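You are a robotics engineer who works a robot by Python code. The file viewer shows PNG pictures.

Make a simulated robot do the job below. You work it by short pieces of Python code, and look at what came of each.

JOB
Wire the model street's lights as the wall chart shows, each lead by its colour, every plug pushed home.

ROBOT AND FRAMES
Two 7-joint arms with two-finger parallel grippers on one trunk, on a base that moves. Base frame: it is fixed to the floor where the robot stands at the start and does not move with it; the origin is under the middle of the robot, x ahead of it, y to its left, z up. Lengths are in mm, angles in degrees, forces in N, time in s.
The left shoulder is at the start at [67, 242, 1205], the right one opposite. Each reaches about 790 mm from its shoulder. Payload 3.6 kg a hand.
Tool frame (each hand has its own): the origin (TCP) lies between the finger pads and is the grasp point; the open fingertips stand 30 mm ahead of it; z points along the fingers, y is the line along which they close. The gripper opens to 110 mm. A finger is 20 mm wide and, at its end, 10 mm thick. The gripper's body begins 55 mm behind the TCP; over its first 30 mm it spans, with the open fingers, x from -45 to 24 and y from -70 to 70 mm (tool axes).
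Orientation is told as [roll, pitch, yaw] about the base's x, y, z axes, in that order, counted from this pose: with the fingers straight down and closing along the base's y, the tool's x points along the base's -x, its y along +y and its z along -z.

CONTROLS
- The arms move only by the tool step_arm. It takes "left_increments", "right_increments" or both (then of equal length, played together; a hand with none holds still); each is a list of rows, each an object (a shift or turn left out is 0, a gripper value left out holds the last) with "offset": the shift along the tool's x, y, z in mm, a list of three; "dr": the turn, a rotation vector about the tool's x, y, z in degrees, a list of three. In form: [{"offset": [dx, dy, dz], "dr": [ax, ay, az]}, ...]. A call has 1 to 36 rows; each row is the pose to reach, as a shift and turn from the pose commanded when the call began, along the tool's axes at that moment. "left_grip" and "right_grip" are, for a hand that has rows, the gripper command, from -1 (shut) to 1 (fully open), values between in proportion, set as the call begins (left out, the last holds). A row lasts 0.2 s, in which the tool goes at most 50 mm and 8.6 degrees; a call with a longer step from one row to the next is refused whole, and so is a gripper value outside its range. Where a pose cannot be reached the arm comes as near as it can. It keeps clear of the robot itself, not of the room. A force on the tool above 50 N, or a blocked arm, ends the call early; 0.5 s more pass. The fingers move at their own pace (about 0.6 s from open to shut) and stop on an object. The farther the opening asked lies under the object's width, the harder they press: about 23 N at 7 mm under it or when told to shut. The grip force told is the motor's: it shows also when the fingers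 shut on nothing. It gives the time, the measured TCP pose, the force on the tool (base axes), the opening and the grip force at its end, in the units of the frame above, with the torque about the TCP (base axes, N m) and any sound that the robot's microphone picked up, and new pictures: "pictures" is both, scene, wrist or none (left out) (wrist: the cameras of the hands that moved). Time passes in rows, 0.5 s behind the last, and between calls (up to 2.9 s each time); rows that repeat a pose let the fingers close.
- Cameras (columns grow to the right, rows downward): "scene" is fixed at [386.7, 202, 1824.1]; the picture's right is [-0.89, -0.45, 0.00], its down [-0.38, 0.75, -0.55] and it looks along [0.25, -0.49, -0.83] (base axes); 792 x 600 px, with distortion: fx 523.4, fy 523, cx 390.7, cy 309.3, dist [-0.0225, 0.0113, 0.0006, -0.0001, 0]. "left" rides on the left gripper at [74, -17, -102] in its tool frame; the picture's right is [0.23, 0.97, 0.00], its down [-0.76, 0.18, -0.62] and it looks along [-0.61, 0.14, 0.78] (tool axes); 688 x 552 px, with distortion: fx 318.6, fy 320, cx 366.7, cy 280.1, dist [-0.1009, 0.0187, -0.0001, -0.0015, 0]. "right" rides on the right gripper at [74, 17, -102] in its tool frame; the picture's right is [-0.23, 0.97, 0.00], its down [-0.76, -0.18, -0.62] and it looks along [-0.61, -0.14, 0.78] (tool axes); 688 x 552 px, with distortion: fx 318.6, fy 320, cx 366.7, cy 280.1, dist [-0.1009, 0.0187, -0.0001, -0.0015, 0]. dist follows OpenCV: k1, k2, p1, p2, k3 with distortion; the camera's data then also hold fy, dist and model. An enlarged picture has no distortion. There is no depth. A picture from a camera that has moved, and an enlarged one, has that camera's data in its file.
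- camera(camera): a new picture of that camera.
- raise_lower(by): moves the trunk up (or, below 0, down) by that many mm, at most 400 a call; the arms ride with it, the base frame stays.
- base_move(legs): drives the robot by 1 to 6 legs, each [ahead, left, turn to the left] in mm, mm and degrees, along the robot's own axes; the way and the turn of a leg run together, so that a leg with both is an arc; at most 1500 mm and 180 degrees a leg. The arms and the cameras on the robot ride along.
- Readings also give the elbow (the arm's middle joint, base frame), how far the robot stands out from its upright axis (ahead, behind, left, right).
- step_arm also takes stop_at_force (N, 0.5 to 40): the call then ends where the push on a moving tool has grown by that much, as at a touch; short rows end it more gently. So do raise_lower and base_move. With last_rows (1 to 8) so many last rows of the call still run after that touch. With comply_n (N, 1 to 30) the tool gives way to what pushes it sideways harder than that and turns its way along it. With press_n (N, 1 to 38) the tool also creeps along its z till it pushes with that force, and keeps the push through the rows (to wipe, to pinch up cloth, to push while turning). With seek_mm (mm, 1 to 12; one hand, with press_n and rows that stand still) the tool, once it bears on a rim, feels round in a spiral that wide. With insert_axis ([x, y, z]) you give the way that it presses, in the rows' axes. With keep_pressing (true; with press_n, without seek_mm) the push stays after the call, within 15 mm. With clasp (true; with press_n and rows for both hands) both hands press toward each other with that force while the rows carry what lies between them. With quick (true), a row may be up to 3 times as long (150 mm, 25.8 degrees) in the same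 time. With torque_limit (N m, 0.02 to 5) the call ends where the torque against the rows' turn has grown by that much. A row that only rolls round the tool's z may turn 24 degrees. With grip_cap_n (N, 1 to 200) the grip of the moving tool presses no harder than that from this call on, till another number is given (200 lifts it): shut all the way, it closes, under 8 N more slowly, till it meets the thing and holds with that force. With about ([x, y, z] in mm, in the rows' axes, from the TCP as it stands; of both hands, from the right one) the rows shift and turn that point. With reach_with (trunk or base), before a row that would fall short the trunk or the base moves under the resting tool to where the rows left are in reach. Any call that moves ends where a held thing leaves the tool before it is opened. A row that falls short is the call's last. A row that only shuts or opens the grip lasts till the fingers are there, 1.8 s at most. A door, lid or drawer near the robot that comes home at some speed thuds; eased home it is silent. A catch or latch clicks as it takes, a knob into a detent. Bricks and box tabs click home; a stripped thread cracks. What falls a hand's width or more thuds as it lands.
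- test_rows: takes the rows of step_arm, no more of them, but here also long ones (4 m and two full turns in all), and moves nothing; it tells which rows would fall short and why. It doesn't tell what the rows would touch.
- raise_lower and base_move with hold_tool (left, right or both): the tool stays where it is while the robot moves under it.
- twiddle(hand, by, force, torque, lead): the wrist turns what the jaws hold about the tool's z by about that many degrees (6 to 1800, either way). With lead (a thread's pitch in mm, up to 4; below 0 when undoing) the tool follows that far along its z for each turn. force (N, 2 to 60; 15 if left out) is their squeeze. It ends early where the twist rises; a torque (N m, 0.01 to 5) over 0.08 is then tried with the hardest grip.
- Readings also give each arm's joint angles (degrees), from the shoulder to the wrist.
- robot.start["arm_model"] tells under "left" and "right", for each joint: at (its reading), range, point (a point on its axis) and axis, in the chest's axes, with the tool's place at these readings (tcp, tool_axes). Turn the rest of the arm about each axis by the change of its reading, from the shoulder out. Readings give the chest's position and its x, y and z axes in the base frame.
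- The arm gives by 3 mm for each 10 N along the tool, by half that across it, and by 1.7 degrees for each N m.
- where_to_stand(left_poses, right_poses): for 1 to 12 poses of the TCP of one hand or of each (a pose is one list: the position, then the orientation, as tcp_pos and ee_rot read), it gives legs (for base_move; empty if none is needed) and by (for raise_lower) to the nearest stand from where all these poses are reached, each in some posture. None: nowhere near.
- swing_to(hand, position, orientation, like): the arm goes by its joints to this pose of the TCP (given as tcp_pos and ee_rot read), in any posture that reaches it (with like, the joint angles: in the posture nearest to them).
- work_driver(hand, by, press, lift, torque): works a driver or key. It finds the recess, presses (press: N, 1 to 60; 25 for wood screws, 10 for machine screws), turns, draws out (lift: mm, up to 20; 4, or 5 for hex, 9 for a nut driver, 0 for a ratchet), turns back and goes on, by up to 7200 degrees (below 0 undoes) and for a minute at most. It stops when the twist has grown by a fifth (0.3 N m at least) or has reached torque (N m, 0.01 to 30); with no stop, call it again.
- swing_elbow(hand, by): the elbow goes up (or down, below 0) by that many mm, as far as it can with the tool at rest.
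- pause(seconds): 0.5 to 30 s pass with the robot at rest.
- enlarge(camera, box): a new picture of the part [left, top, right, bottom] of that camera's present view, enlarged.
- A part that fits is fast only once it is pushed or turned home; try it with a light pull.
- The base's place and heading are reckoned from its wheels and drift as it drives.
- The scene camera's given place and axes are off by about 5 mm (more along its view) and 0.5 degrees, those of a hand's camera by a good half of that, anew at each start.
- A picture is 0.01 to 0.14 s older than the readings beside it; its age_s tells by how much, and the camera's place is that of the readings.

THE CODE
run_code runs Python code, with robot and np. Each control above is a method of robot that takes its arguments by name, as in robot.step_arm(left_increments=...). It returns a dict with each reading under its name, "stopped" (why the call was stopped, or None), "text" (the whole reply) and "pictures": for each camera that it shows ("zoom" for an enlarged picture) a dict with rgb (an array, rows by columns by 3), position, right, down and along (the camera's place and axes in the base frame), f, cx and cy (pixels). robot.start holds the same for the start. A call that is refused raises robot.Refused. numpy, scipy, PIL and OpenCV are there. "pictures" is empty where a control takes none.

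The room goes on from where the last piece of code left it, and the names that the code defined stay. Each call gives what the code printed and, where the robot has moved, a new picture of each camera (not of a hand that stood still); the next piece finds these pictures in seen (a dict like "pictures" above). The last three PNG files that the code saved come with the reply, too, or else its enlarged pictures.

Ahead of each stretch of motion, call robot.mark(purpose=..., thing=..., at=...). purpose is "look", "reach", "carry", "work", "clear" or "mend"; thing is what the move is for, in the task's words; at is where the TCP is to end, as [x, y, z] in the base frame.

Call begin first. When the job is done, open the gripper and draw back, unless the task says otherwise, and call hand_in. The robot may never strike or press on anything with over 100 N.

Request:
begin()

```text
The code runs in /workdir/runs/start0.
time_s: 0.0
left_tcp_pos: [345.5, -43.7, 1132.9]
left_ee_rot: [0.0, 0.0, 0.0]
left_contact_force: [-0.1, -0.7, -1.3]
left_ft_torque: [0.02, -0.01, -0.02]
left_width: 110.1
left_gripper_force: 0.0
left_joint angles: [126.0, 5.7, -95.4, 103.9, -92.5, 97.8, -115.1]
left_elbow: [342.5, 244.5, 1352.9]
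right_tcp_pos: [266.8, -312.1, 1182.7]
right_ee_rot: [0.0, -0.1, 0.0]
right_contact_force: [-0.1, 0.6, 0.2]
right_ft_torque: [0.05, -0.02, -0.02]
right_width: 109.9
right_gripper_force: 0.1
right_joint angles: [24.9, 130.4, 7.1, 137.8, 163.9, -93.9, 67.2]
right_elbow: [35.1, -477.5, 1409.2]
trunk travel left (down, up): [-321.0, 443.0]
robot x, y, heading: [1.8, 0.7, 0.2]
stands out: [421.0, 270.0, 307.0, 555.0]
chest position: [46.7, 0.1, 1206.7]
chest axes: [[0.9915, 0.0, -0.13], [0.0, 1.0, 0.0002], [0.13, -0.0002, 0.9915]]
at 0 s; pictures: scene, right, left
```

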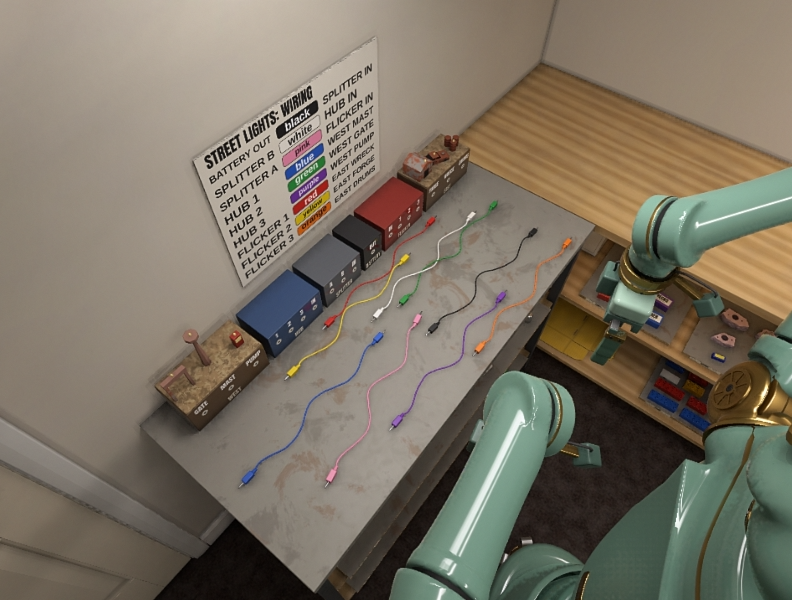

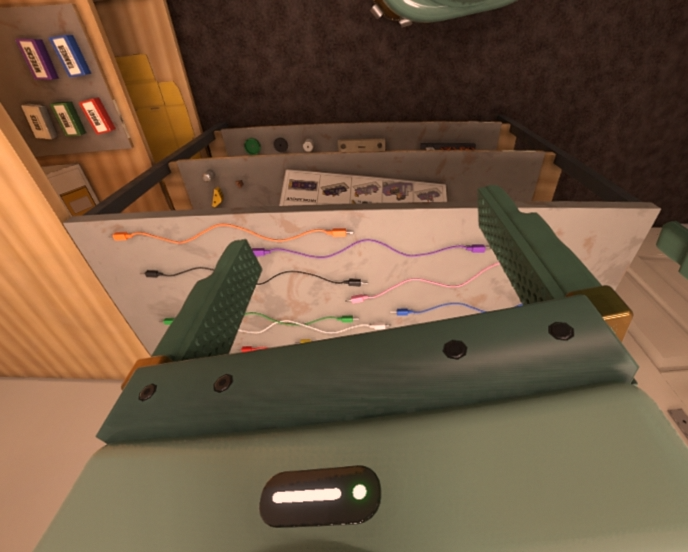

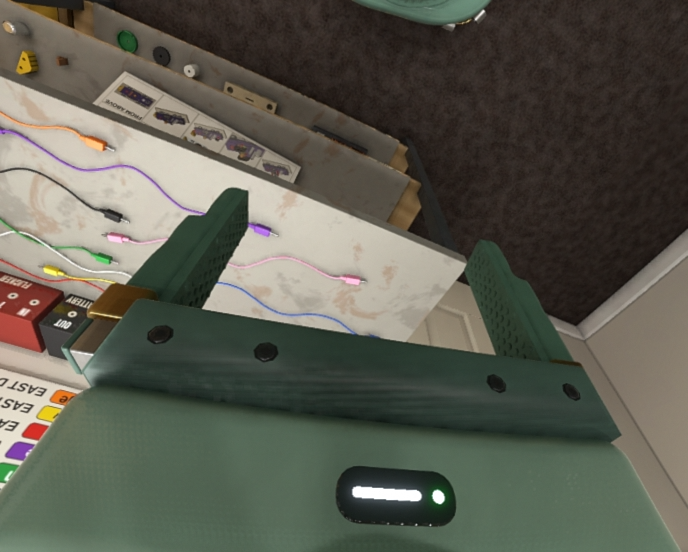

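```python
import pprint
print(robot.start.keys())
pprint.pprint(robot.start["arm_model"])
for k,v in robot.start['pictures'].items():
    print(k,{a:b for a,b in v.items() if a!='rgb'})
from PIL import Image
r=robot.enlarge(camera='scene',box=[180,25,400,295])
print({a:b for a,b in r['pictures']['zoom'].items() if a!='rgb'}, r['pictures']['zoom']['rgb'].shape)
r=robot.enlarge(camera='scene',box=[150,270,330,440])
r=robot.enlarge(camera='scene',box=[290,130,480,320])
```

```text
dict_keys(['stopped', 'text', 'time_s', 'left_tcp_pos', 'left_ee_rot', 'left_contact_force', 'left_ft_torque', 'left_width', 'left_gripper_force', 'left_joint angles', 'left_elbow', 'right_tcp_pos', 'right_ee_rot', 'right_contact_force', 'right_ft_torque', 'right_width', 'right_gripper_force', 'right_joint angles', 'right_elbow', 'trunk travel left (down, up)', 'robot x, y, heading', 'stands out', 'chest position', 'chest axes', 'pictures', 'arm_model'])
{'left': {'at': [126.04, 5.74, -95.41, 103.89, -92.51, 97.8, -115.12],
          'axis': [[0.0, -1.0, 0.0002],
                   [-0.5886, 0.0002, 0.8084],
                   [-0.8044, -0.1001, -0.5856],
                   [0.5784, 0.0936, -0.8104],
                   [0.0611, 0.9856, 0.1575],
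                   [0.7123, 0.3678, 0.5977],
                   [-0.13, 0.0002, 0.9915]],
          'point': [[19.5, 173.9, 0.2],
                    [19.5, 241.9, 0.2],
                    [94.8, 251.3, 55.0],
                    [274.4, 244.2, 182.4],
                    [292.5, 149.3, 184.3],
                    [280.6, -43.7, 153.5],
                    [287.7, -43.7, 99.0]],
          'range': [[-66.0, 170.0],
                    [-23.0, 147.0],
                    [-147.0, 147.0],
                    [2.0, 144.0],
                    [-164.0, 164.0],
                    [-164.0, 164.0],
                    [-172.0, 172.0]],
          'slides': [False, False, False, False, False, False, False],
          'tcp': [305.3, -43.8, -34.9],
          'tool_axes': [[-0.9915, -0.0002, -0.13],
                        [-0.0002, 1.0, -0.0002],
                        [0.13, -0.0002, -0.9915]]},
 'right': {'at': [24.87, 130.41, 7.06, 137.83, 163.86, -93.88, 67.21],
           'axis': [[0.0, -1.0, 0.0002],
                    [-0.9071, -0.0001, -0.4208],
                    [-0.2728, -0.7613, 0.5882],
                    [-0.4295, 0.6434, 0.6337],
                    [0.7802, 0.6177, -0.0985],
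                    [0.8569, -0.335, -0.3917],
                    [0.1305, 0.0, -0.9915]],
           'point': [[19.5, -173.5, 0.2],
                     [19.5, -241.5, 0.3],
                     [-6.0, -312.8, 55.3],
                     [-40.5, -476.7, 198.4],
                     [44.6, -433.0, 211.7],
                     [197.4, -312.0, 192.4],
                     [204.6, -312.0, 137.9]],
           'range': [[-66.0, 170.0],
                     [-23.0, 147.0],
                     [-147.0, 147.0],
                     [2.0, 144.0],
                     [-164.0, 164.0],
                     [-164.0, 164.0],
                     [-172.0, 172.0]],
           'slides': [False, False, False, False, False, False, False],
           'tcp': [222.2, -312.0, 4.0],
           'tool_axes': [[-0.9915, -0.0005, -0.1305],
                         [-0.0005, 1.0, -0.0001],
                         [0.1305, 0.0, -0.9915]]}}
scene {'position': array([ 386.7,  202. , 1824.1]), 'right': array([-0.8931, -0.4499,  0.    ]), 'down': array([-0.3757,  0.7457, -0.5503]), 'along': array([ 0.2476, -0.4915, -0.835 ]), 'f': 523.4, 'cx': 390.7, 'cy': 309.3, 'fy': 523.0, 'dist': array([-0.0225,  0.0113,  0.0006, -0.0001,  0.    ]), 'model': 'radial', 'age_s': 0.1}
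right {'position': array([ 196.2, -295.2, 1283.4]), 'right': array([2.249e-01, 9.744e-01, 3.000e-04]), 'down': array([ 0.7625, -0.1761,  0.6225]), 'along': array([ 0.6067, -0.1398, -0.7826]), 'f': 318.6, 'cx': 366.7, 'cy': 280.1, 'fy': 320.0, 'dist': array([-1.009e-01,  1.870e-02, -1.000e-04, -1.500e-03,  0.000e+00]), 'model': 'radial', 'age_s': 0.104}
left {'position': array([ 273.3,  -60.5, 1235.2]), 'right': array([-2.276e-01,  9.738e-01,  9.000e-04]), 'down': array([0.7623, 0.1776, 0.6223]), 'along': array([ 0.6057,  0.1423, -0.7828]), 'f': 318.6, 'cx': 366.7, 'cy': 280.1, 'fy': 320.0, 'dist': array([-1.009e-01,  1.870e-02, -1.000e-04, -1.500e-03,  0.000e+00]), 'model': 'radial', 'age_s': 0.121}
{'position': array([ 386.7,  202. , 1824.1]), 'right': array([-0.8931, -0.4499,  0.    ]), 'down': array([-0.3757,  0.7457, -0.5503]), 'along': array([ 0.2476, -0.4915, -0.835 ]), 'f': 1151.6, 'cx': 619.4, 'cy': 631.7, 'age_s': 0.1} (600, 792, 3)
at 0 s; pictures: 002_zoom.png, 003_zoom.png, 004_zoom.png
```

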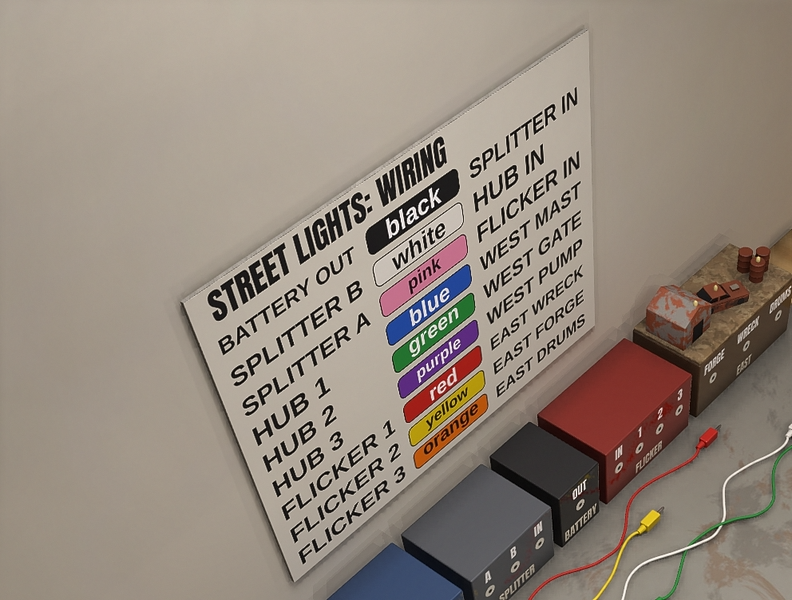

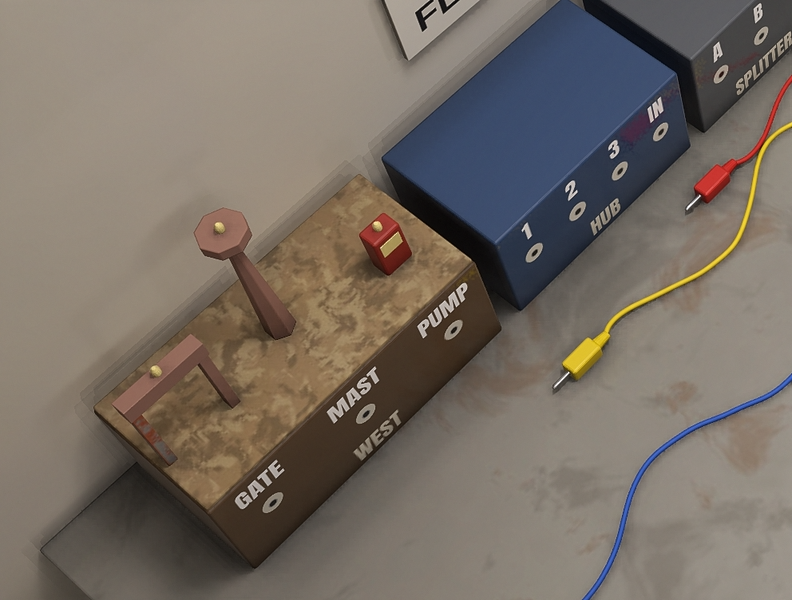

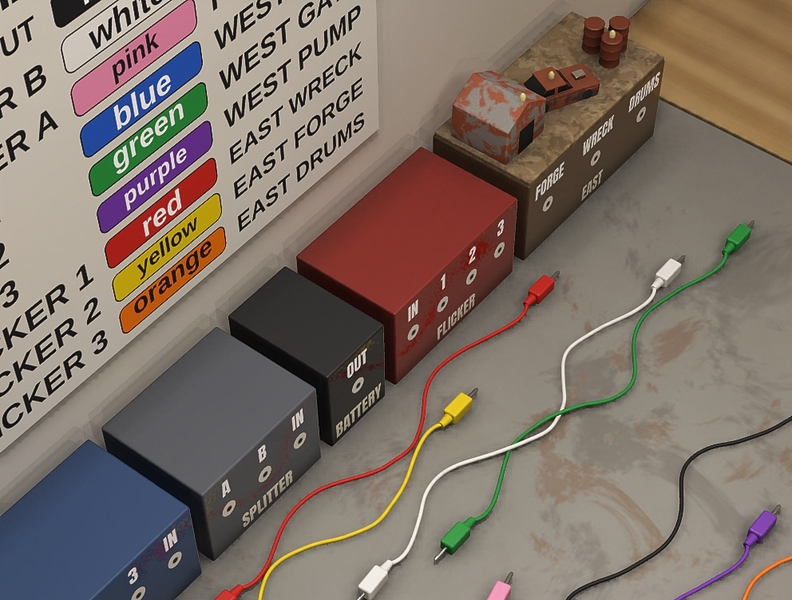

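```python
import cv2, numpy as np
from PIL import Image
S0=robot.start['pictures']
def ray(c,u,v):
    if 'dist' in c and c.get('dist') is not None:
        K=np.array([[c['f'],0,c['cx']],[0,c.get('fy',c['f']),c['cy']],[0,0,1.]])
        p=cv2.undistortPointsIter(np.array([[[u,v]]],float),K,np.array(c['dist'],float),None,None,(cv2.TERM_CRITERIA_COUNT|cv2.TERM_CRITERIA_EPS,50,1e-9))[0,0]
        x,y=p
    else:
        x=(u-c['cx'])/c['f']; y=(v-c['cy'])/c.get('fy',c['f'])
    d=x*np.array(c['right'])+y*np.array(c['down'])+np.array(c['along'])
    return np.array(c['position'],float), d/np.linalg.norm(d)
def proj(c,P):
    P=np.atleast_2d(np.array(P,float))-np.array(c['position'])
    X=P@np.array(c['right']);Y=P@np.array(c['down']);Z=P@np.array(c['along'])
    x=X/Z;y=Y/Z
    if 'dist' in c and c.get('dist') is not None:
        k1,k2,p1,p2,k3=c['dist']; r2=x*x+y*y
        g=1+k1*r2+k2*r2*r2+k3*r2**3
        x,y=x*g+2*p1*x*y+p2*(r2+2*x*x), y*g+p1*(r2+2*y*y)+2*p2*x*y
    return np.stack([c['f']*x+c['cx'],c.get('fy',c['f'])*y+c['cy']],-1)
def onz(c,u,v,z):
    o,d=ray(c,u,v); return o+d*(z-o[2])/d[2]
def tri(obs):
    A=np.zeros((3,3));b=np.zeros(3);R=[]
    for c,u,v in obs:
        o,d=ray(c,u,v);M=np.eye(3)-np.outer(d,d);A+=M;b+=M@o;R.append((o,M))
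    P=np.linalg.solve(A,b)
    return P,[round(float(np.linalg.norm(M@(P-o))),2) for o,M in R]
def zoom(cam,box,name=None):
    r=robot.enlarge(camera=cam,box=[int(b) for b in box]); c=r['pictures']['zoom']
    if name: Image.fromarray(c['rgb']).save(name)
    return c
zc=zoom('scene',[180,25,400,295])
src=np.float32([[181,301],[589,28],[594,328],[295,582]])
dst=np.float32([[0,0],[900,0],[900,620],[0,620]])
H=cv2.getPerspectiveTransform(src,dst)
Image.fromarray(cv2.warpPerspective(zc['rgb'],H,(900,620),flags=cv2.INTER_CUBIC)).save('chart.png')
zr=zoom('right',[90,180,400,380],'zr.png')
zl=zoom('left',[0,90,380,380],'zl.png')
```

```text
at 0 s; pictures: chart.png, zr.png, zl.png
```

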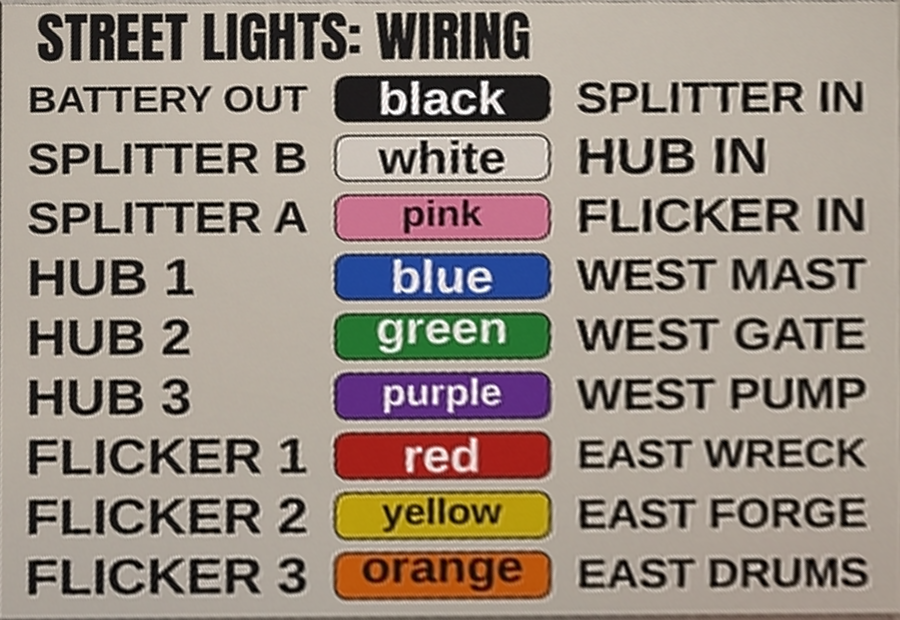

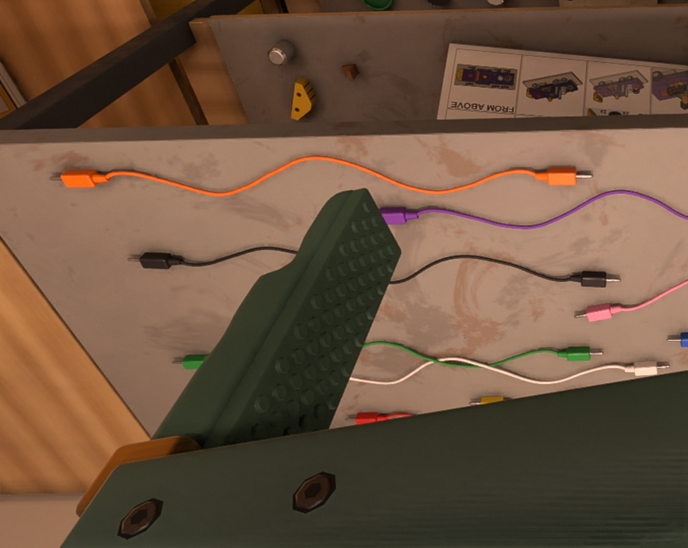

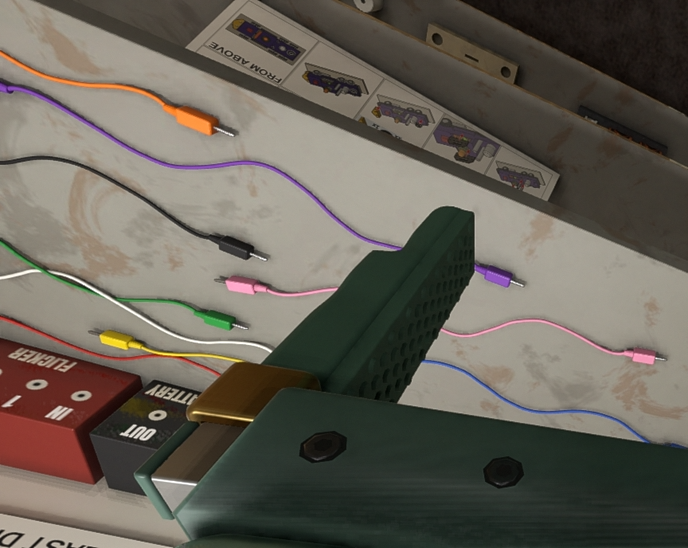

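```python
za=zoom('scene',[360,190,590,365],'za.png')
zb=zoom('scene',[220,300,470,490],'zb.png')
```

```text
at 0 s; pictures: za.png, zb.png
```

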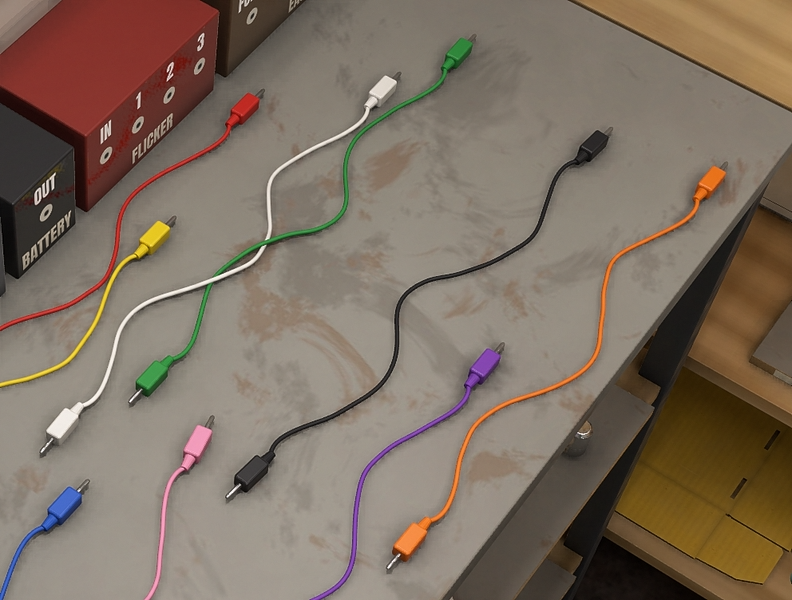

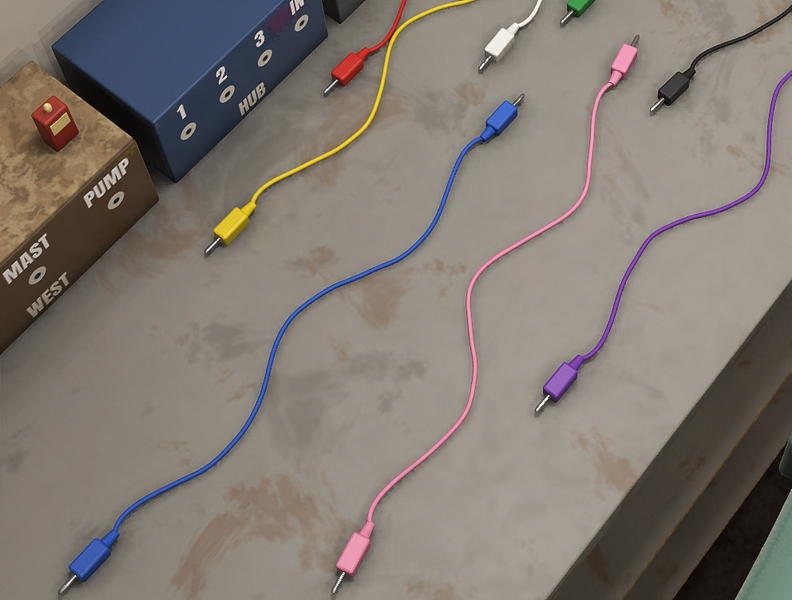

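```python
np.set_printoptions(precision=1,suppress=True)
obs={
'orangeL':[(za,410,540),(zr,561,176),(zl,196,120)],
'blackL':[(za,251,472),(zr,593,278),(zl,235,246)],
'greenL':[(za,153,376),(zr,578,353),(zl,218,319)],
'pinkR':[(za,198,441),(zr,598,313),(zl,240,285)],
'orangeR':[(za,711,181),(zr,78,178)],
'blackR':[(za,594,146),(zr,155,260)],
'purpleL':[(zb,560,382),(zl,499,276)],
'pinkL':[(zb,353,553),(zl,644,356)],
'yellowR':[(za,155,238),(zl,114,339)],
}
for k,o in obs.items(): print(k,*tri(o))
print('batt out',*tri([(za,46,212),(zl,158,415)]))
print('fl IN',*tri([(za,106,155),(zl,85,393)]))
print('fl 1',*tri([(za,138,125),(zl,37,385)]))
```

```text
orangeL [ 466.1 -409.   786.7] [2.83, 1.39, 3.22]
blackL [ 582.5 -410.4  785.9] [2.81, 1.33, 3.49]
greenL [ 676.6 -450.5  788.2] [2.75, 1.02, 3.22]
pinkR [ 625.3 -415.5  789. ] [2.87, 1.01, 3.27]
orangeR [ 376.9 -822.   773. ] [5.81, 5.81]
blackR [ 468.8 -810.2  778.3] [5.41, 5.41]
purpleL [ 557.  -165.   787.7] [0.3, 0.3]
pinkL [620.7  -4.5 793.2] [0.87, 0.87]
yellowR [ 727.  -561.2  793.7] [4.93, 4.93]
batt out [ 795.7 -517.9  831.5] [3.1, 3.1]
fl IN [ 783.7 -589.5  825.8] [2.74, 2.74]
fl 1 [ 771.8 -621.1  834.2] [3.89, 3.89]
at 0 s; pictures: none, as the robot has not moved
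```

```python
def ortho(c,z,x0,x1,y0,y1,s=1.0,O=np.zeros(2),ang=0):
    # image up = +x', left = +y'
    xs=np.arange(x1,x0,-1/s);ys=np.arange(y1,y0,-1/s)
    X,Y=np.meshgrid(xs,ys,indexing='ij')
    ca,sa=np.cos(np.radians(ang)),np.sin(np.radians(ang))
    P=np.stack([O[0]+ca*X-sa*Y,O[1]+sa*X+ca*Y,np.full_like(X,z)],-1).reshape(-1,3)
    uv=proj(c,P).reshape(X.shape+(2,)).astype(np.float32)
    return cv2.remap(c['rgb'],uv[...,0],uv[...,1],cv2.INTER_CUBIC)
sc=S0['scene']
im=ortho(sc,783,-100,1150,-1150,350,0.8).copy()
for x in range(0,1200,100):
    r=int((1150-x)*.8);cv2.line(im,(0,r),(im.shape[1],r),(255,255,0),1);cv2.putText(im,str(x),(2,r-2),0,.4,(255,255,255))
for y in range(-1100,400,100):
    r=int((350-y)*.8);cv2.line(im,(r,0),(r,im.shape[0]),(255,255,0),1);cv2.putText(im,str(y),(r+2,12),0,.4,(255,255,255))
Image.fromarray(im).save('top.png')
for n,p in dict(nl=(318,593),fl=(141,426),nr=(594,226),fr=(468,160)).items(): print(n,onz(sc,*p,780))
```

```text
nl [540.8 181.6 780. ]
fl [1031.3   83.6  780. ]
nr [ 330.  -897.1  780. ]
fr [ 730.2 -987.2  780. ]
at 0 s; pictures: top.png
```

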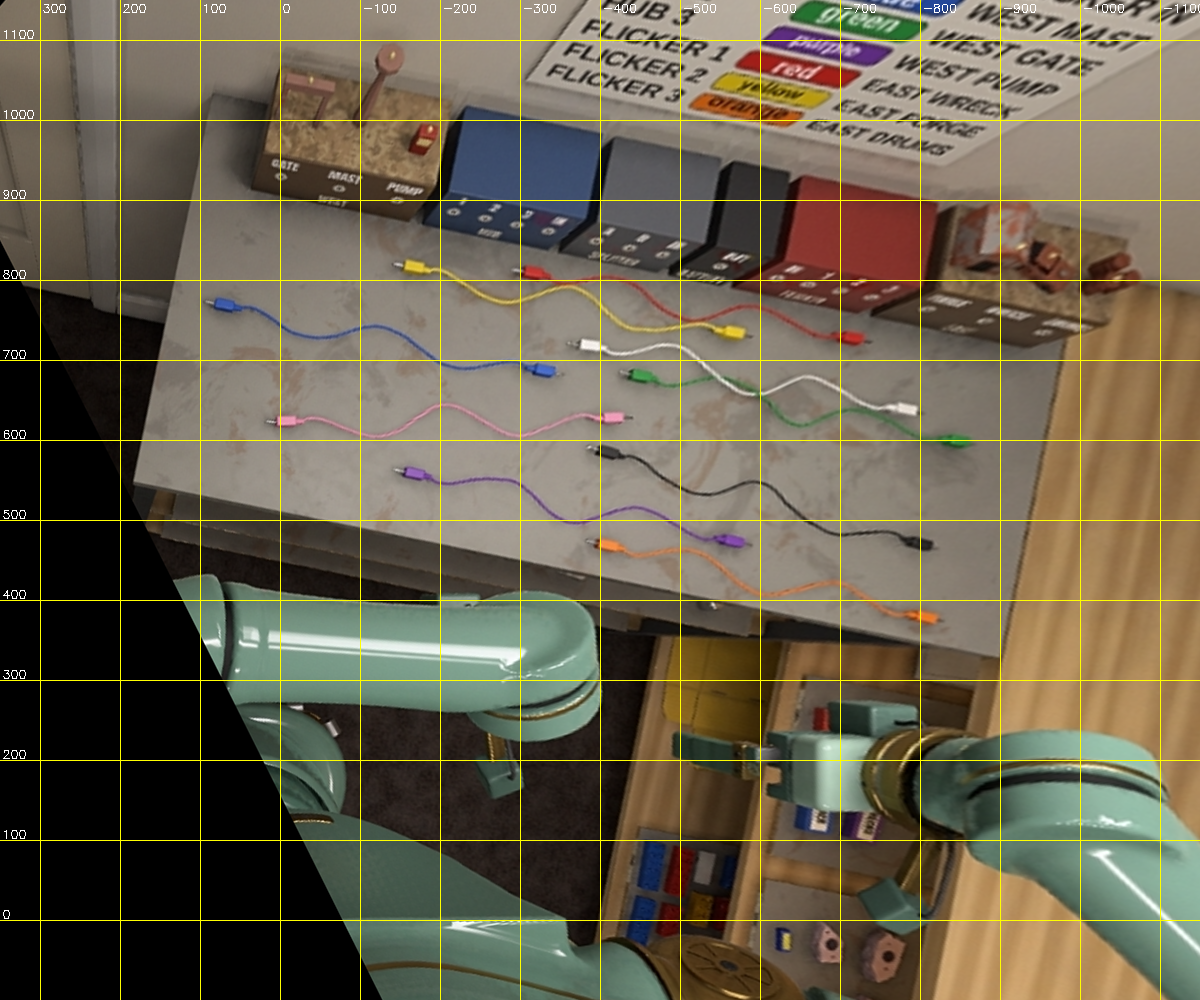

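```python
z1=zoom('scene',[170,335,290,435],'z1.png')
z2=zoom('scene',[260,255,380,360],'z2.png')
z3=zoom('scene',[355,150,480,275],'z3.png')
```

```text
at 0 s; pictures: z1.png, z2.png, z3.png
```

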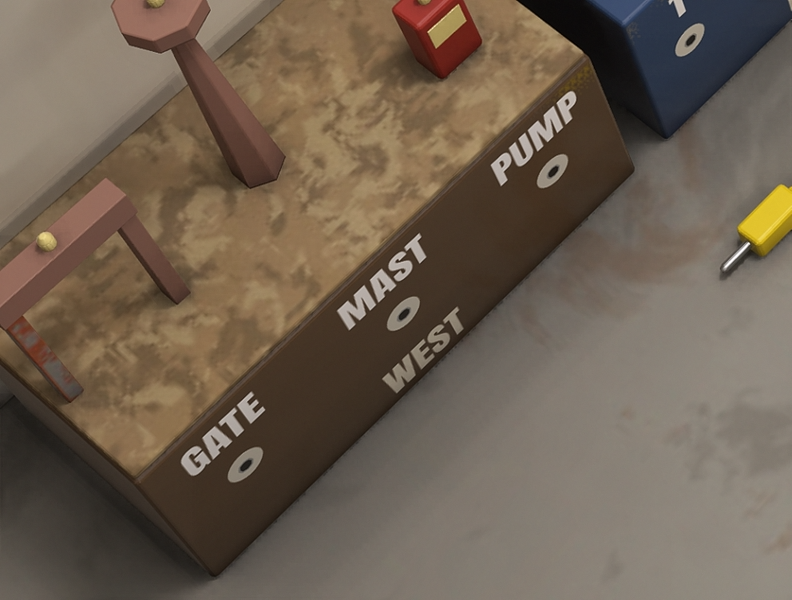

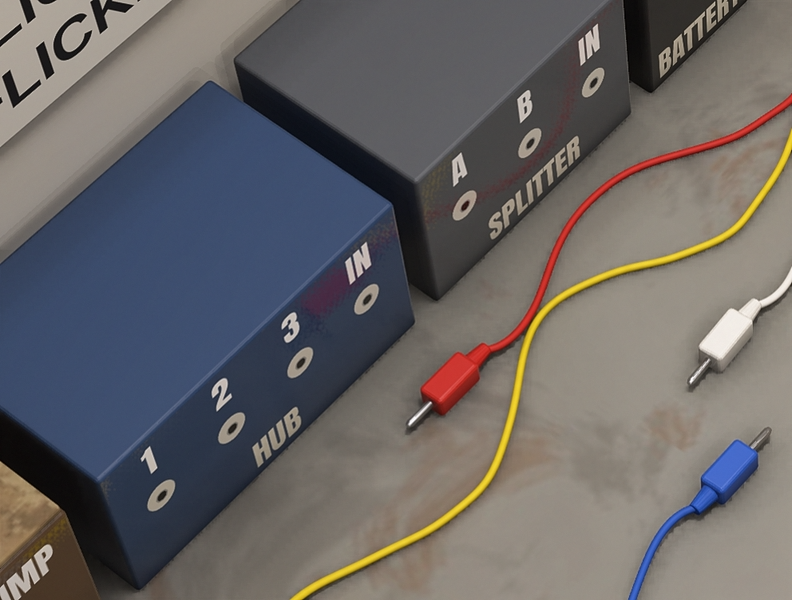

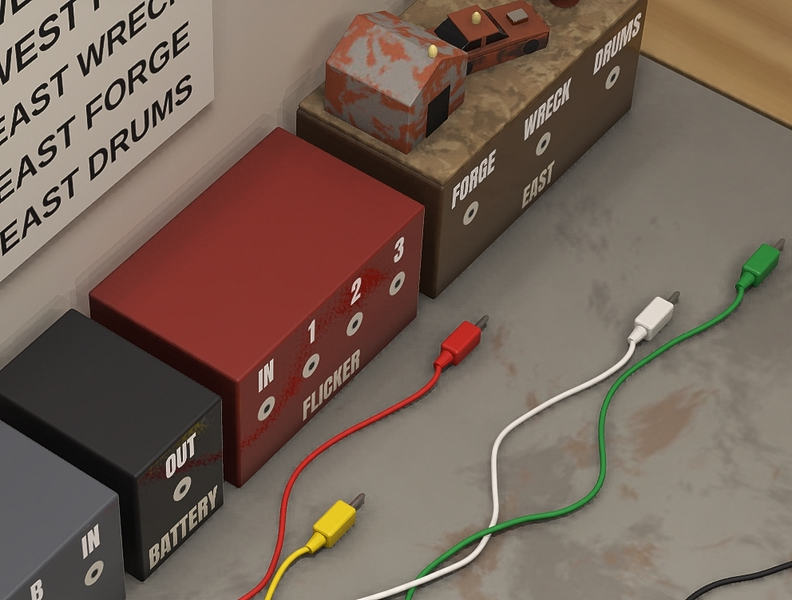

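```python
ZT=780.
B=[onz(z1,215,576,ZT),onz(z1,634,171,ZT),onz(z1,668,137,ZT),onz(z2,139,590,ZT),onz(z2,414,322,ZT),onz(z2,437,300,ZT),onz(z2,630,112,ZT),onz(z2,653,92,ZT),onz(z3,143,581,ZT),onz(z3,240,487,ZT),onz(z3,417,316,ZT),onz(z3,434,298,ZT),onz(z3,632,108,ZT)]
B=np.array(B);m=B.mean(0);_,_,Vt=np.linalg.svd(B-m);ev=Vt[0]*np.sign(Vt[0][1]);eu=np.array([ev[1],-ev[0],0]);ANG=np.degrees(np.arctan2(eu[1],eu[0]))
print(ANG,m,(B-m)@eu,(B-m)@ev)
# table frame: origin on the line of box fronts, at table middle
cen=(onz(sc,318,593,ZT)+onz(sc,594,226,ZT))/2
O=m+ev*((cen-m)@ev);O[2]=0
print('O',O)
def T(P): P=np.array(P)-O; return np.array([P@eu,P@ev,P[2]])
def W(p): return O+p[0]*eu+p[1]*ev+np.array([0,0,p[2]])
def onface(c,u,v,du=0):
    o,d=ray(c,u,v); return o+d*((O+du*eu-o)@eu)/(d@eu)
sock_px={'GATE':(z1,245.5,465),'MAST':(z1,403.5,314),'PUMP':(z1,552.5,171),'H1':(z2,160.5,495),'H2':(z2,231,428),'H3':(z2,300,362),'HIN':(z2,366,298.5),'SA':(z2,464,205),'SB':(z2,529.5,143),'SIN':(z2,593,82),'BAT':(z3,182,489),'FIN':(z3,266,408),'F1':(z3,311,365),'F2':(z3,354.5,323.5),'F3':(z3,397,283),'FORGE':(z3,470.5,213),'WRECK':(z3,543.5,143),'DRUMS':(z3,612.5,77.5)}
SOCK={k:T(onface(*v)) for k,v in sock_px.items()}
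for k,v in SOCK.items(): print(k,v)
for p in [(z1,138,478),(z1,586,57),(z2,100,480),(z2,392,206),(z2,416,182),(z3,137,476),(z3,238,379),(z3,441,184)]: print('top',T(onface(*p)))
for n,p in dict(nl=(318,593),fl=(141,426),nr=(594,226),fr=(468,160)).items(): print(n,T(onz(sc,*p,780)))
plug_px={'orangeL':(za,410,540),'orangeR':(za,711,181),'blackL':(za,251,472),'blackR':(za,594,146),'greenL':(za,153,376),'greenR':(za,458,53),'whiteL':(za,63,423),'whiteR':(za,382,91),'redR':(za,246,107),'redL':(zb,348,68),'yellowR':(za,155,238),'yellowL':(zb,231,224),'blueR':(zb,502,118),'blueL':(zb,91,559),'pinkR':(zb,625,62),'pinkL':(zb,353,553),'purpleR':(za,486,365),'purpleL':(zb,560,382)}
for k,v in plug_px.items(): print(k,T(onz(*v,786)))
print('robot',T([0,0,0]))
```

```text
-11.63473791359153 [ 818.2 -428.7  780. ] [ 0.1 -0.3 -0.  -0.2  0.2  0.1  0.3 -0.5  0.2  0.2 -0.1  0.6 -0.4] [ 474.8  273.7  255.7  256.4   95.7   81.6  -44.3  -59.   -58.9 -140.2
 -300.2 -317.4 -518. ]
O [ 816.7 -436.2    0. ]
GATE [  0.  452.6 822.6]
MAST [ -0.  381.4 822.7]
PUMP [ -0.  310.2 823. ]
H1 [ -0.  241.1 823.4]
H2 [ -0.  202.5 823.2]
H3 [  0.  163.5 823.3]
HIN [ -0.  125.2 823.5]
SA [ -0.   66.3 823.5]
SB [ -0.   25.5 823.1]
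SIN [ -0.  -15.2 823.3]
BAT [ -0.  -85.1 823.3]
FIN [  -0.  -154.9  823.9]
F1 [   0.  -193.7  823.9]
F2 [  -0.  -232.1  823.9]
F3 [  -0.  -270.5  823.8]
FORGE [  -0.  -339.3  823.7]
WRECK [  -0.  -410.6  823.9]
DRUMS [  -0.  -481.1  823.5]
top [  0.  480.9 866.1]
top [ -0.  281.4 866. ]
top [ -0.  262.5 863.8]
top [ -0.  103.1 863.4]
top [ -0.   89.  864.2]
top [ -0.  -51.7 864.9]
top [  -0.  -131.9  866.4]
top [  -0.  -306.9  869.7]
nl [-394.8  549.5  780. ]
fl [105.4 552.4 780. ]
nr [-383.7 -549.5  780. ]
fr [  26.5 -557.1  780. ]
orangeL [-347.4  -41.7  786. ]
orangeR [-356.  -446.2  786. ]
blackL [-233.6  -19.1  786. ]
blackR [-268.5 -422.   786. ]
greenL [-133.1  -40.5  786. ]
greenR [-133.4 -441.   786. ]
whiteL [-108.3   29.5  786. ]
whiteR [-108.5 -368.7  786. ]
redR [ -34.4 -288.3  786. ]
redL [-34.3 117.8 786. ]
yellowR [ -58.5 -140.   786. ]
yellowL [-56.6 264.6 786. ]
blueR [-151.2   80.1  786. ]
blueL [-151.   485.6  786. ]
pinkR [-192.7  -14.3  786. ]
pinkL [-276.5  381.6  786. ]
purpleR [-312.  -194.2  786. ]
purpleL [-308.8  213.1  786. ]
robot [-887.9  262.6    0. ]
at 0 s; pictures: none, as the robot has not moved
```

```python
from scipy.spatial.transform import Rotation as Ro
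R0=np.diag([-1.,1,-1])
def Rof(e): return Ro.from_euler('xyz',e,degrees=True).as_matrix()@R0
def Eof(R): return Ro.from_matrix(R@R0.T).as_euler('xyz',degrees=True)
def Rt(yaw,tilt): # yaw in table frame; tilt: fingers lean towards the pin
    return Rof([0,-tilt,ANG+yaw])
print(Rt(0,20))
def pose(p,yaw,tilt): return [float(x) for x in list(W(p))+list(Eof(Rt(yaw,tilt)))]
for tilt in (0,15,30):
    r=robot.where_to_stand(left_poses=[pose([-20,241,850],0,tilt)],right_poses=[pose([-20,-241,850],0,tilt)])
    print(tilt,r['text'])
    r=robot.where_to_stand(left_poses=[pose([-20,241,850],0,tilt),pose([-347,-41,810],90,tilt),pose([-34,117,810],90,tilt)],right_poses=[pose([-20,-241,850],0,tilt),pose([-356,-446,810],-90,tilt),pose([-34,-288,810],-90,tilt)])
    print(tilt,r['text'])
for c,p in [('right',(440,20)),('right',(500,3)),('left',(430,22)),('left',(380,8))]:
    print([onz(S0[c],*p,z) for z in (100,200,300)])
```

```text
[[-0.9  0.2  0.3]
 [ 0.2  1.  -0.1]
 [-0.3  0.  -0.9]]
0 legs: [[150.0, -375.0, 0.0], [0.0, 0.0, -15.0]]
by: -200.0
0 legs: [[150.0, -300.0, 0.0], [0.0, 0.0, -15.0]]
by: -200.0
15 legs: [[150.0, -300.0, 0.0], [0.0, 0.0, -15.0]]
by: -200.0
15 legs: [[150.0, -300.0, 0.0], [0.0, 0.0, -15.0]]
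by: -200.0
30 legs: [[150.0, -300.0, 0.0]]
by: -200.0
30 legs: [[75.0, -300.0, 0.0], [0.0, 0.0, -15.0]]
by: -300.0
[array([192.1, -66.1, 100. ]), array([192.5, -85.4, 200. ]), array([ 192.8, -104.8,  300. ])]
[array([182.9, 116.2, 100. ]), array([184. ,  81.4, 200. ]), array([185.1,  46.7, 300. ])]
[array([184.4, 109.2, 100. ]), array([192.2,  94.2, 200. ]), array([200.1,  79.3, 300. ])]
[array([186.9, -39.7, 100. ]), array([194.5, -41.5, 200. ]), array([202.1, -43.4, 300. ])]
at 0 s; pictures: scene
```

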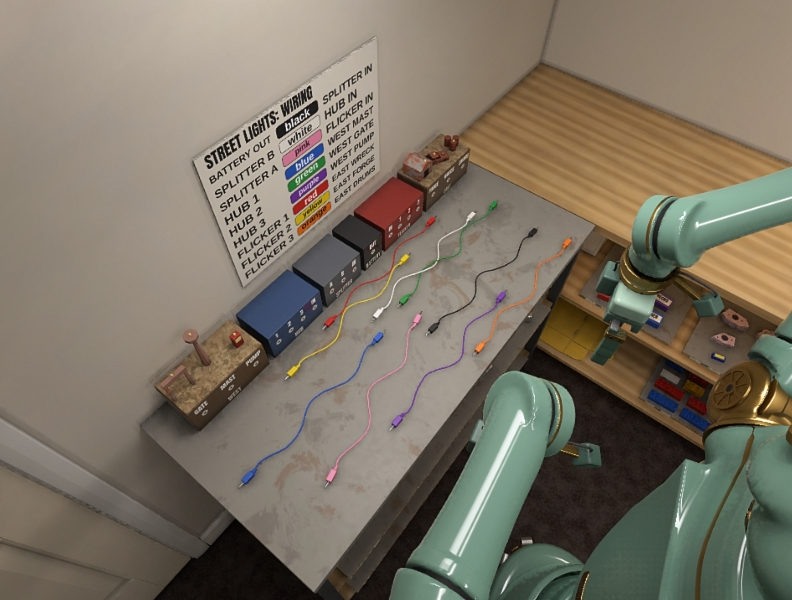

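```python
g1=zoom('scene',[575,240,735,372],'g1.png')
g2=zoom('scene',[390,125,480,200],'g2.png')
g3=zoom('scene',[150,315,270,410],'g3.png')
```

```text
at 0 s; pictures: g1.png, g2.png, g3.png
```

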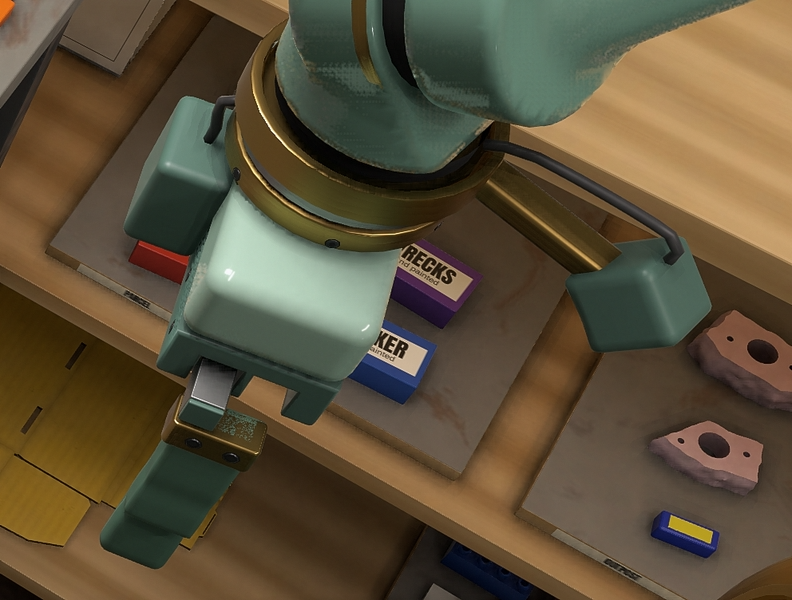

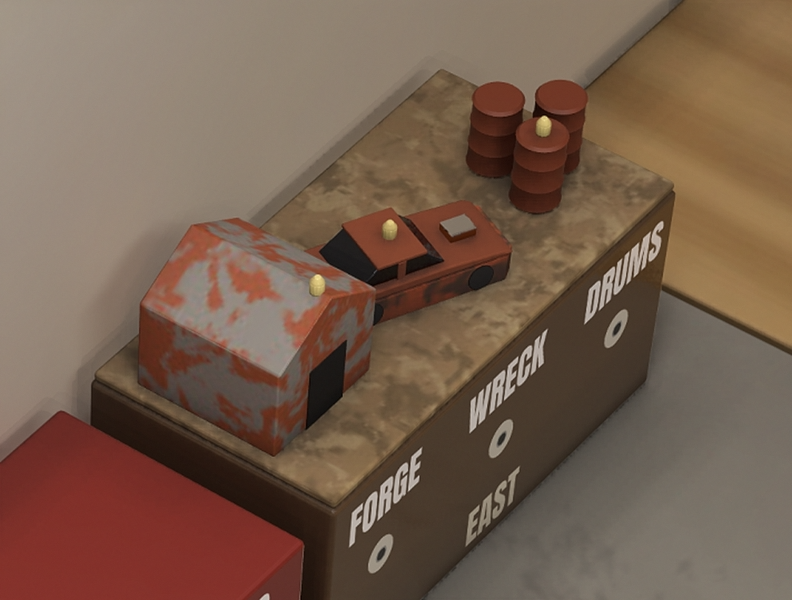

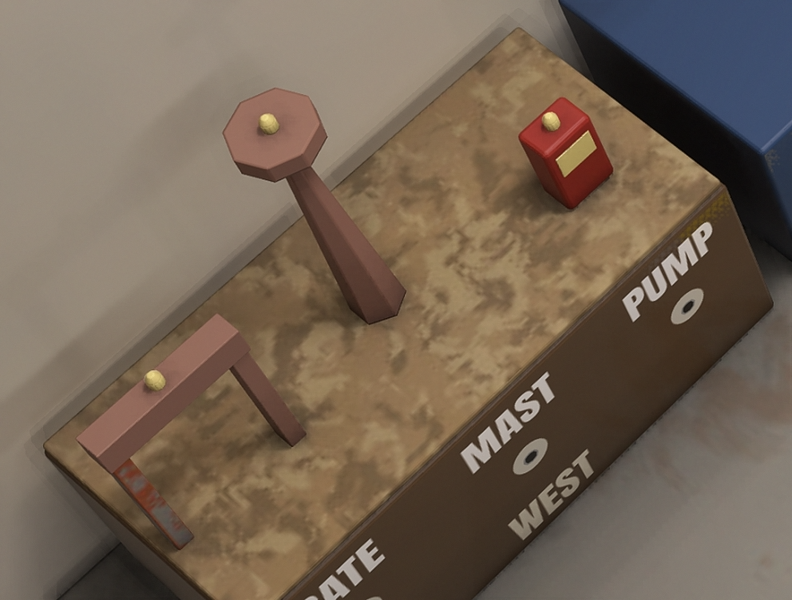

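```python
def height(c,base,top):
    o,d=ray(c,*top); t=((base-o)[:2]@d[:2])/(d[:2]@d[:2]); return (o+t*d)[2]
zt=867
for n,c,b,t in [('hut',g2,(275,454),(280,376)),('hutridge',g2,(325,415),(334,298)),('drum',g2,(537,203),(542,135)),('pump',g3,(571,209),(547,148)),('mast',g3,(375,300),(273,127)),('gate',g3,(297,444),(245,340))]:
    b_=onz(c,*b,zt);print(n,T(b_),height(c,b_,t))
# plug size
for nm,c,pts in [('yellowL',z1,[(723,275),(745,246)]),('redL',z2,[(408,431),(431,402),(473,364),(486,349)]),('whiteL',z2,[(690,388),(709,360),(745,320),(757,303)])]:
    print(nm,[T(onz(c,*p,786)) for p in pts])
# gripper outline in scene picture
st=robot.start
Rr=Rof(st['right_ee_rot']);pr=np.array(st['right_tcp_pos'])
im=g1['rgb'].copy()
def box(lo,hi,col):
    C=np.array([[x,y,z] for x in (lo[0],hi[0]) for y in (lo[1],hi[1]) for z in (lo[2],hi[2])],float)
    uv=proj(g1,pr+C@Rr.T)
    for i in range(8):
        for j in range(i):
            if bin(i^j).count('1')==1: cv2.line(im,tuple(uv[i].astype(int)),tuple(uv[j].astype(int)),col,1)
box([-45,-70,-85],[24,70,-55],(255,255,0));box([-10,55,0],[10,65,30],(255,0,0));box([72,15,-104],[76,19,-100],(255,0,255))
Image.fromarray(im).save('g1o.png')
```

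```text
hut [  30.2 -317.2  867. ] 900.3153180684019
hutridge [  28.2 -342.3  867. ] 916.3415840906199
drum [  33.1 -472.7  867. ] 895.5506985322786
pump [ 32.5 319.  867. ] 905.6354226451338
mast [ 57.3 381.9 867. ] 976.1590743199339
gate [ 37.1 431.4 867. ] 932.5923743750562
yellowL [array([-59.6, 292.7, 786. ]), array([-57.6, 279.4, 786. ])]
redL [array([-36.8, 146.5, 786. ]), array([-34.8, 130.5, 786. ]), array([-36. , 106.1, 786. ]), array([-35.3,  97.3, 786. ])]
whiteL [array([-113.4,   59.7,  786. ]), array([-110.9,   44.3,  786. ]), array([-110.1,   19.8,  786. ]), array([-108.7,   10.1,  786. ])]
at 0 s; pictures: g1o.png
```

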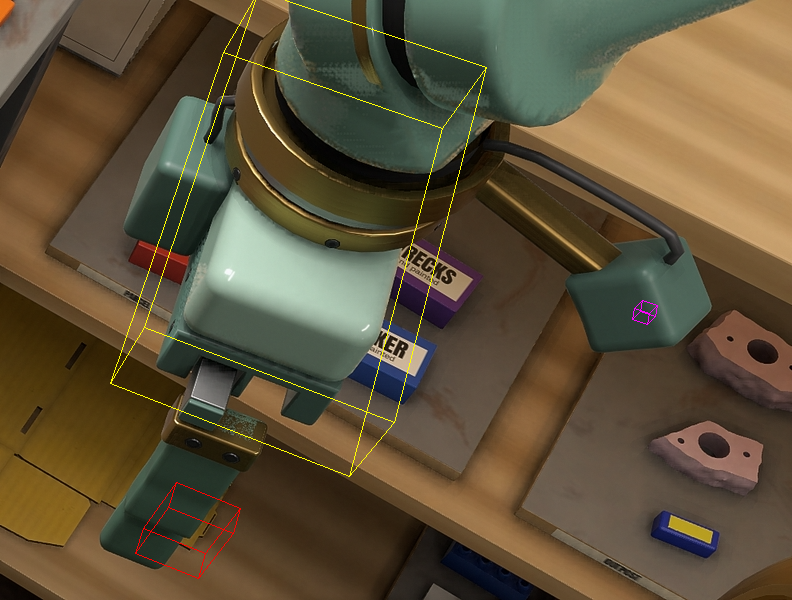

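```python
c1=zoom('scene',[410,245,460,283],'c1.png')
c2=zoom('scene',[320,285,370,335],'c2.png')
AM=robot.start['arm_model']
def fk(hand,q,full=False):
    m=AM[hand];R=np.eye(3);t=np.zeros(3);pts=[];axs=[]
    for i in range(7):
        a=np.array(m['axis'][i]);a=a/np.linalg.norm(a);p=np.array(m['point'][i])
        pts.append(R@p+t);axs.append(R@a)
        Ri=Ro.from_rotvec(a*np.radians(q[i]-m['at'][i])).as_matrix()
        t=R@(p-Ri@p)+t;R=R@Ri
    P=R@np.array(m['tcp'])+t;Rr=R@np.array(m['tool_axes']).T
    return (P,Rr,np.array(pts),np.array(axs)) if full else (P,Rr)
def chest(st): return np.array(st['chest position']),np.array(st['chest axes']).T
cp,cR=chest(robot.start)
for h in('left','right'):
    P,R=fk(h,robot.start[h+'_joint angles']);print(cp+cR@P,Eof(cR@R),robot.start[h+'_tcp_pos'])
    print(fk(h,[0]*7,True))
```

```text
[ 344.5  -43.9 1132.1] [ 0.  0. -0.] [345.5, -43.7, 1132.9]
(array([  19.9,  241.6, -789.7]), array([[-1., -0.,  0.],
       [-0.,  1., -0.],
       [-0., -0., -1.]]), array([[  19.5,  173.9,    0.2],
       [  19.5,  241.9,    0.2],
       [  19.5,  241.9,  -93.4],
       [  48.8,  241.9, -311.8],
       [  19.7,  241.8, -403.9],
       [  19.8,  241.7, -599.7],
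       [  19.8,  241.7, -654.7]]), array([[ 0. , -1. ,  0. ],
       [ 1. ,  0. ,  0. ],
       [-0. ,  0. ,  1. ],
       [ 0. , -1. ,  0. ],
       [-0. ,  0. ,  1. ],
       [-0. , -0.9,  0.5],
       [-0. ,  0. ,  1. ]]))
[ 267.6 -311.8 1182. ] [ 0.  -0.1  0. ] [266.8, -312.1, 1182.7]
(array([  19.6, -241.5, -789.6]), array([[-1.,  0.,  0.],
       [ 0.,  1.,  0.],
       [-0., -0., -1.]]), array([[  19.5, -173.5,    0.2],
       [  19.5, -241.5,    0.3],
       [  19.6, -241.4,  -93.3],
       [  48.8, -241.5, -311.7],
       [  19.6, -241.5, -403.7],
       [  19.6, -241.5, -599.6],
       [  19.6, -241.5, -654.6]]), array([[ 0. , -1. ,  0. ],
       [-1. , -0. , -0. ],
       [ 0. , -0. , -1. ],
       [ 0. , -1. ,  0. ],
       [ 0. , -0. , -1. ],
       [ 0. , -0.9, -0.5],
       [ 0. ,  0. , -1. ]]))
at 0 s; pictures: c1.png, c2.png
```

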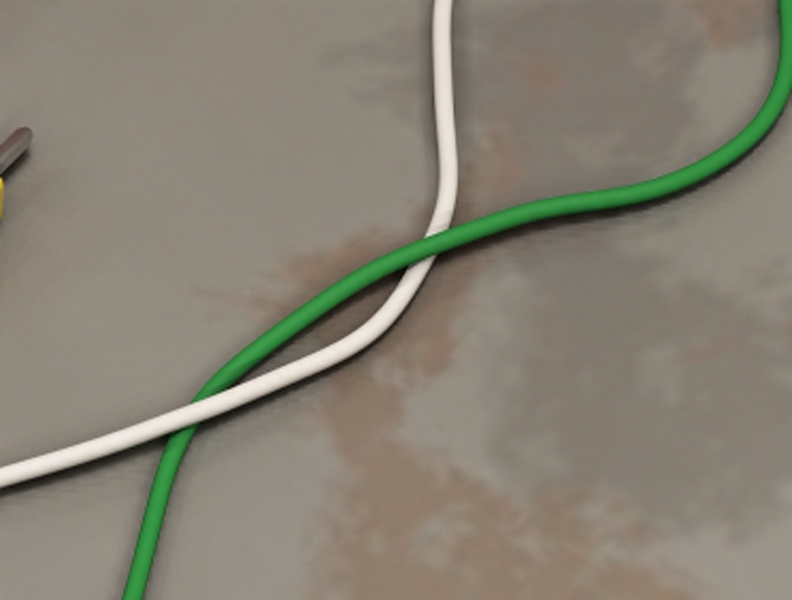

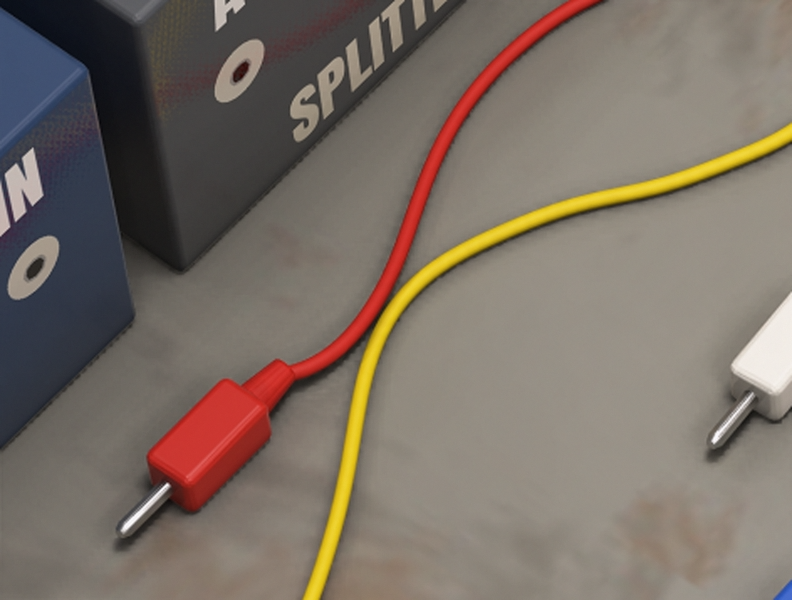

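```python
robot.mark(purpose='reach',thing='blue lead',at=[345.5,-43.7,932.9])
r=robot.raise_lower(by=-200)
print(r['text'])
st=r
```

```text
time_s: 3.0
left_tcp_pos: [346.5, -43.6, 933.1]
left_ee_rot: [0.1, 0.0, 0.0]
left_contact_force: [0.7, 0.3, 0.8]
left_ft_torque: [-0.01, 0.04, 0.02]
left_width: 110.1
left_gripper_force: 0.1
left_joint angles: [138.2, 3.9, -87.5, 115.5, -93.2, 98.8, -99.9]
left_elbow: [418.9, 232.3, 1148.6]
right_tcp_pos: [335.4, -312.5, 934.9]
right_ee_rot: [0.1, 12.4, 0.0]
right_contact_force: [-0.1, 0.7, -0.3]
right_ft_torque: [0.0, -0.02, 0.0]
right_width: 109.9
right_gripper_force: 0.1
right_joint angles: [25.9, 130.2, 6.3, 138.4, 163.4, -93.6, 67.2]
right_elbow: [152.5, -475.6, 1206.5]
trunk travel left (down, up): [-121.0, 643.0]
robot x, y, heading: [1.7, 0.7, 0.2]
stands out: [496.0, 270.0, 304.0, 556.0]
chest position: [124.7, 0.3, 1008.1]
chest axes: [[0.9372, 0.0, -0.3488], [0.0, 1.0, 0.0002], [0.3488, -0.0002, 0.9372]]
the right hand was carried 66.0 mm aside
at 3 s; pictures: scene, right, left
```

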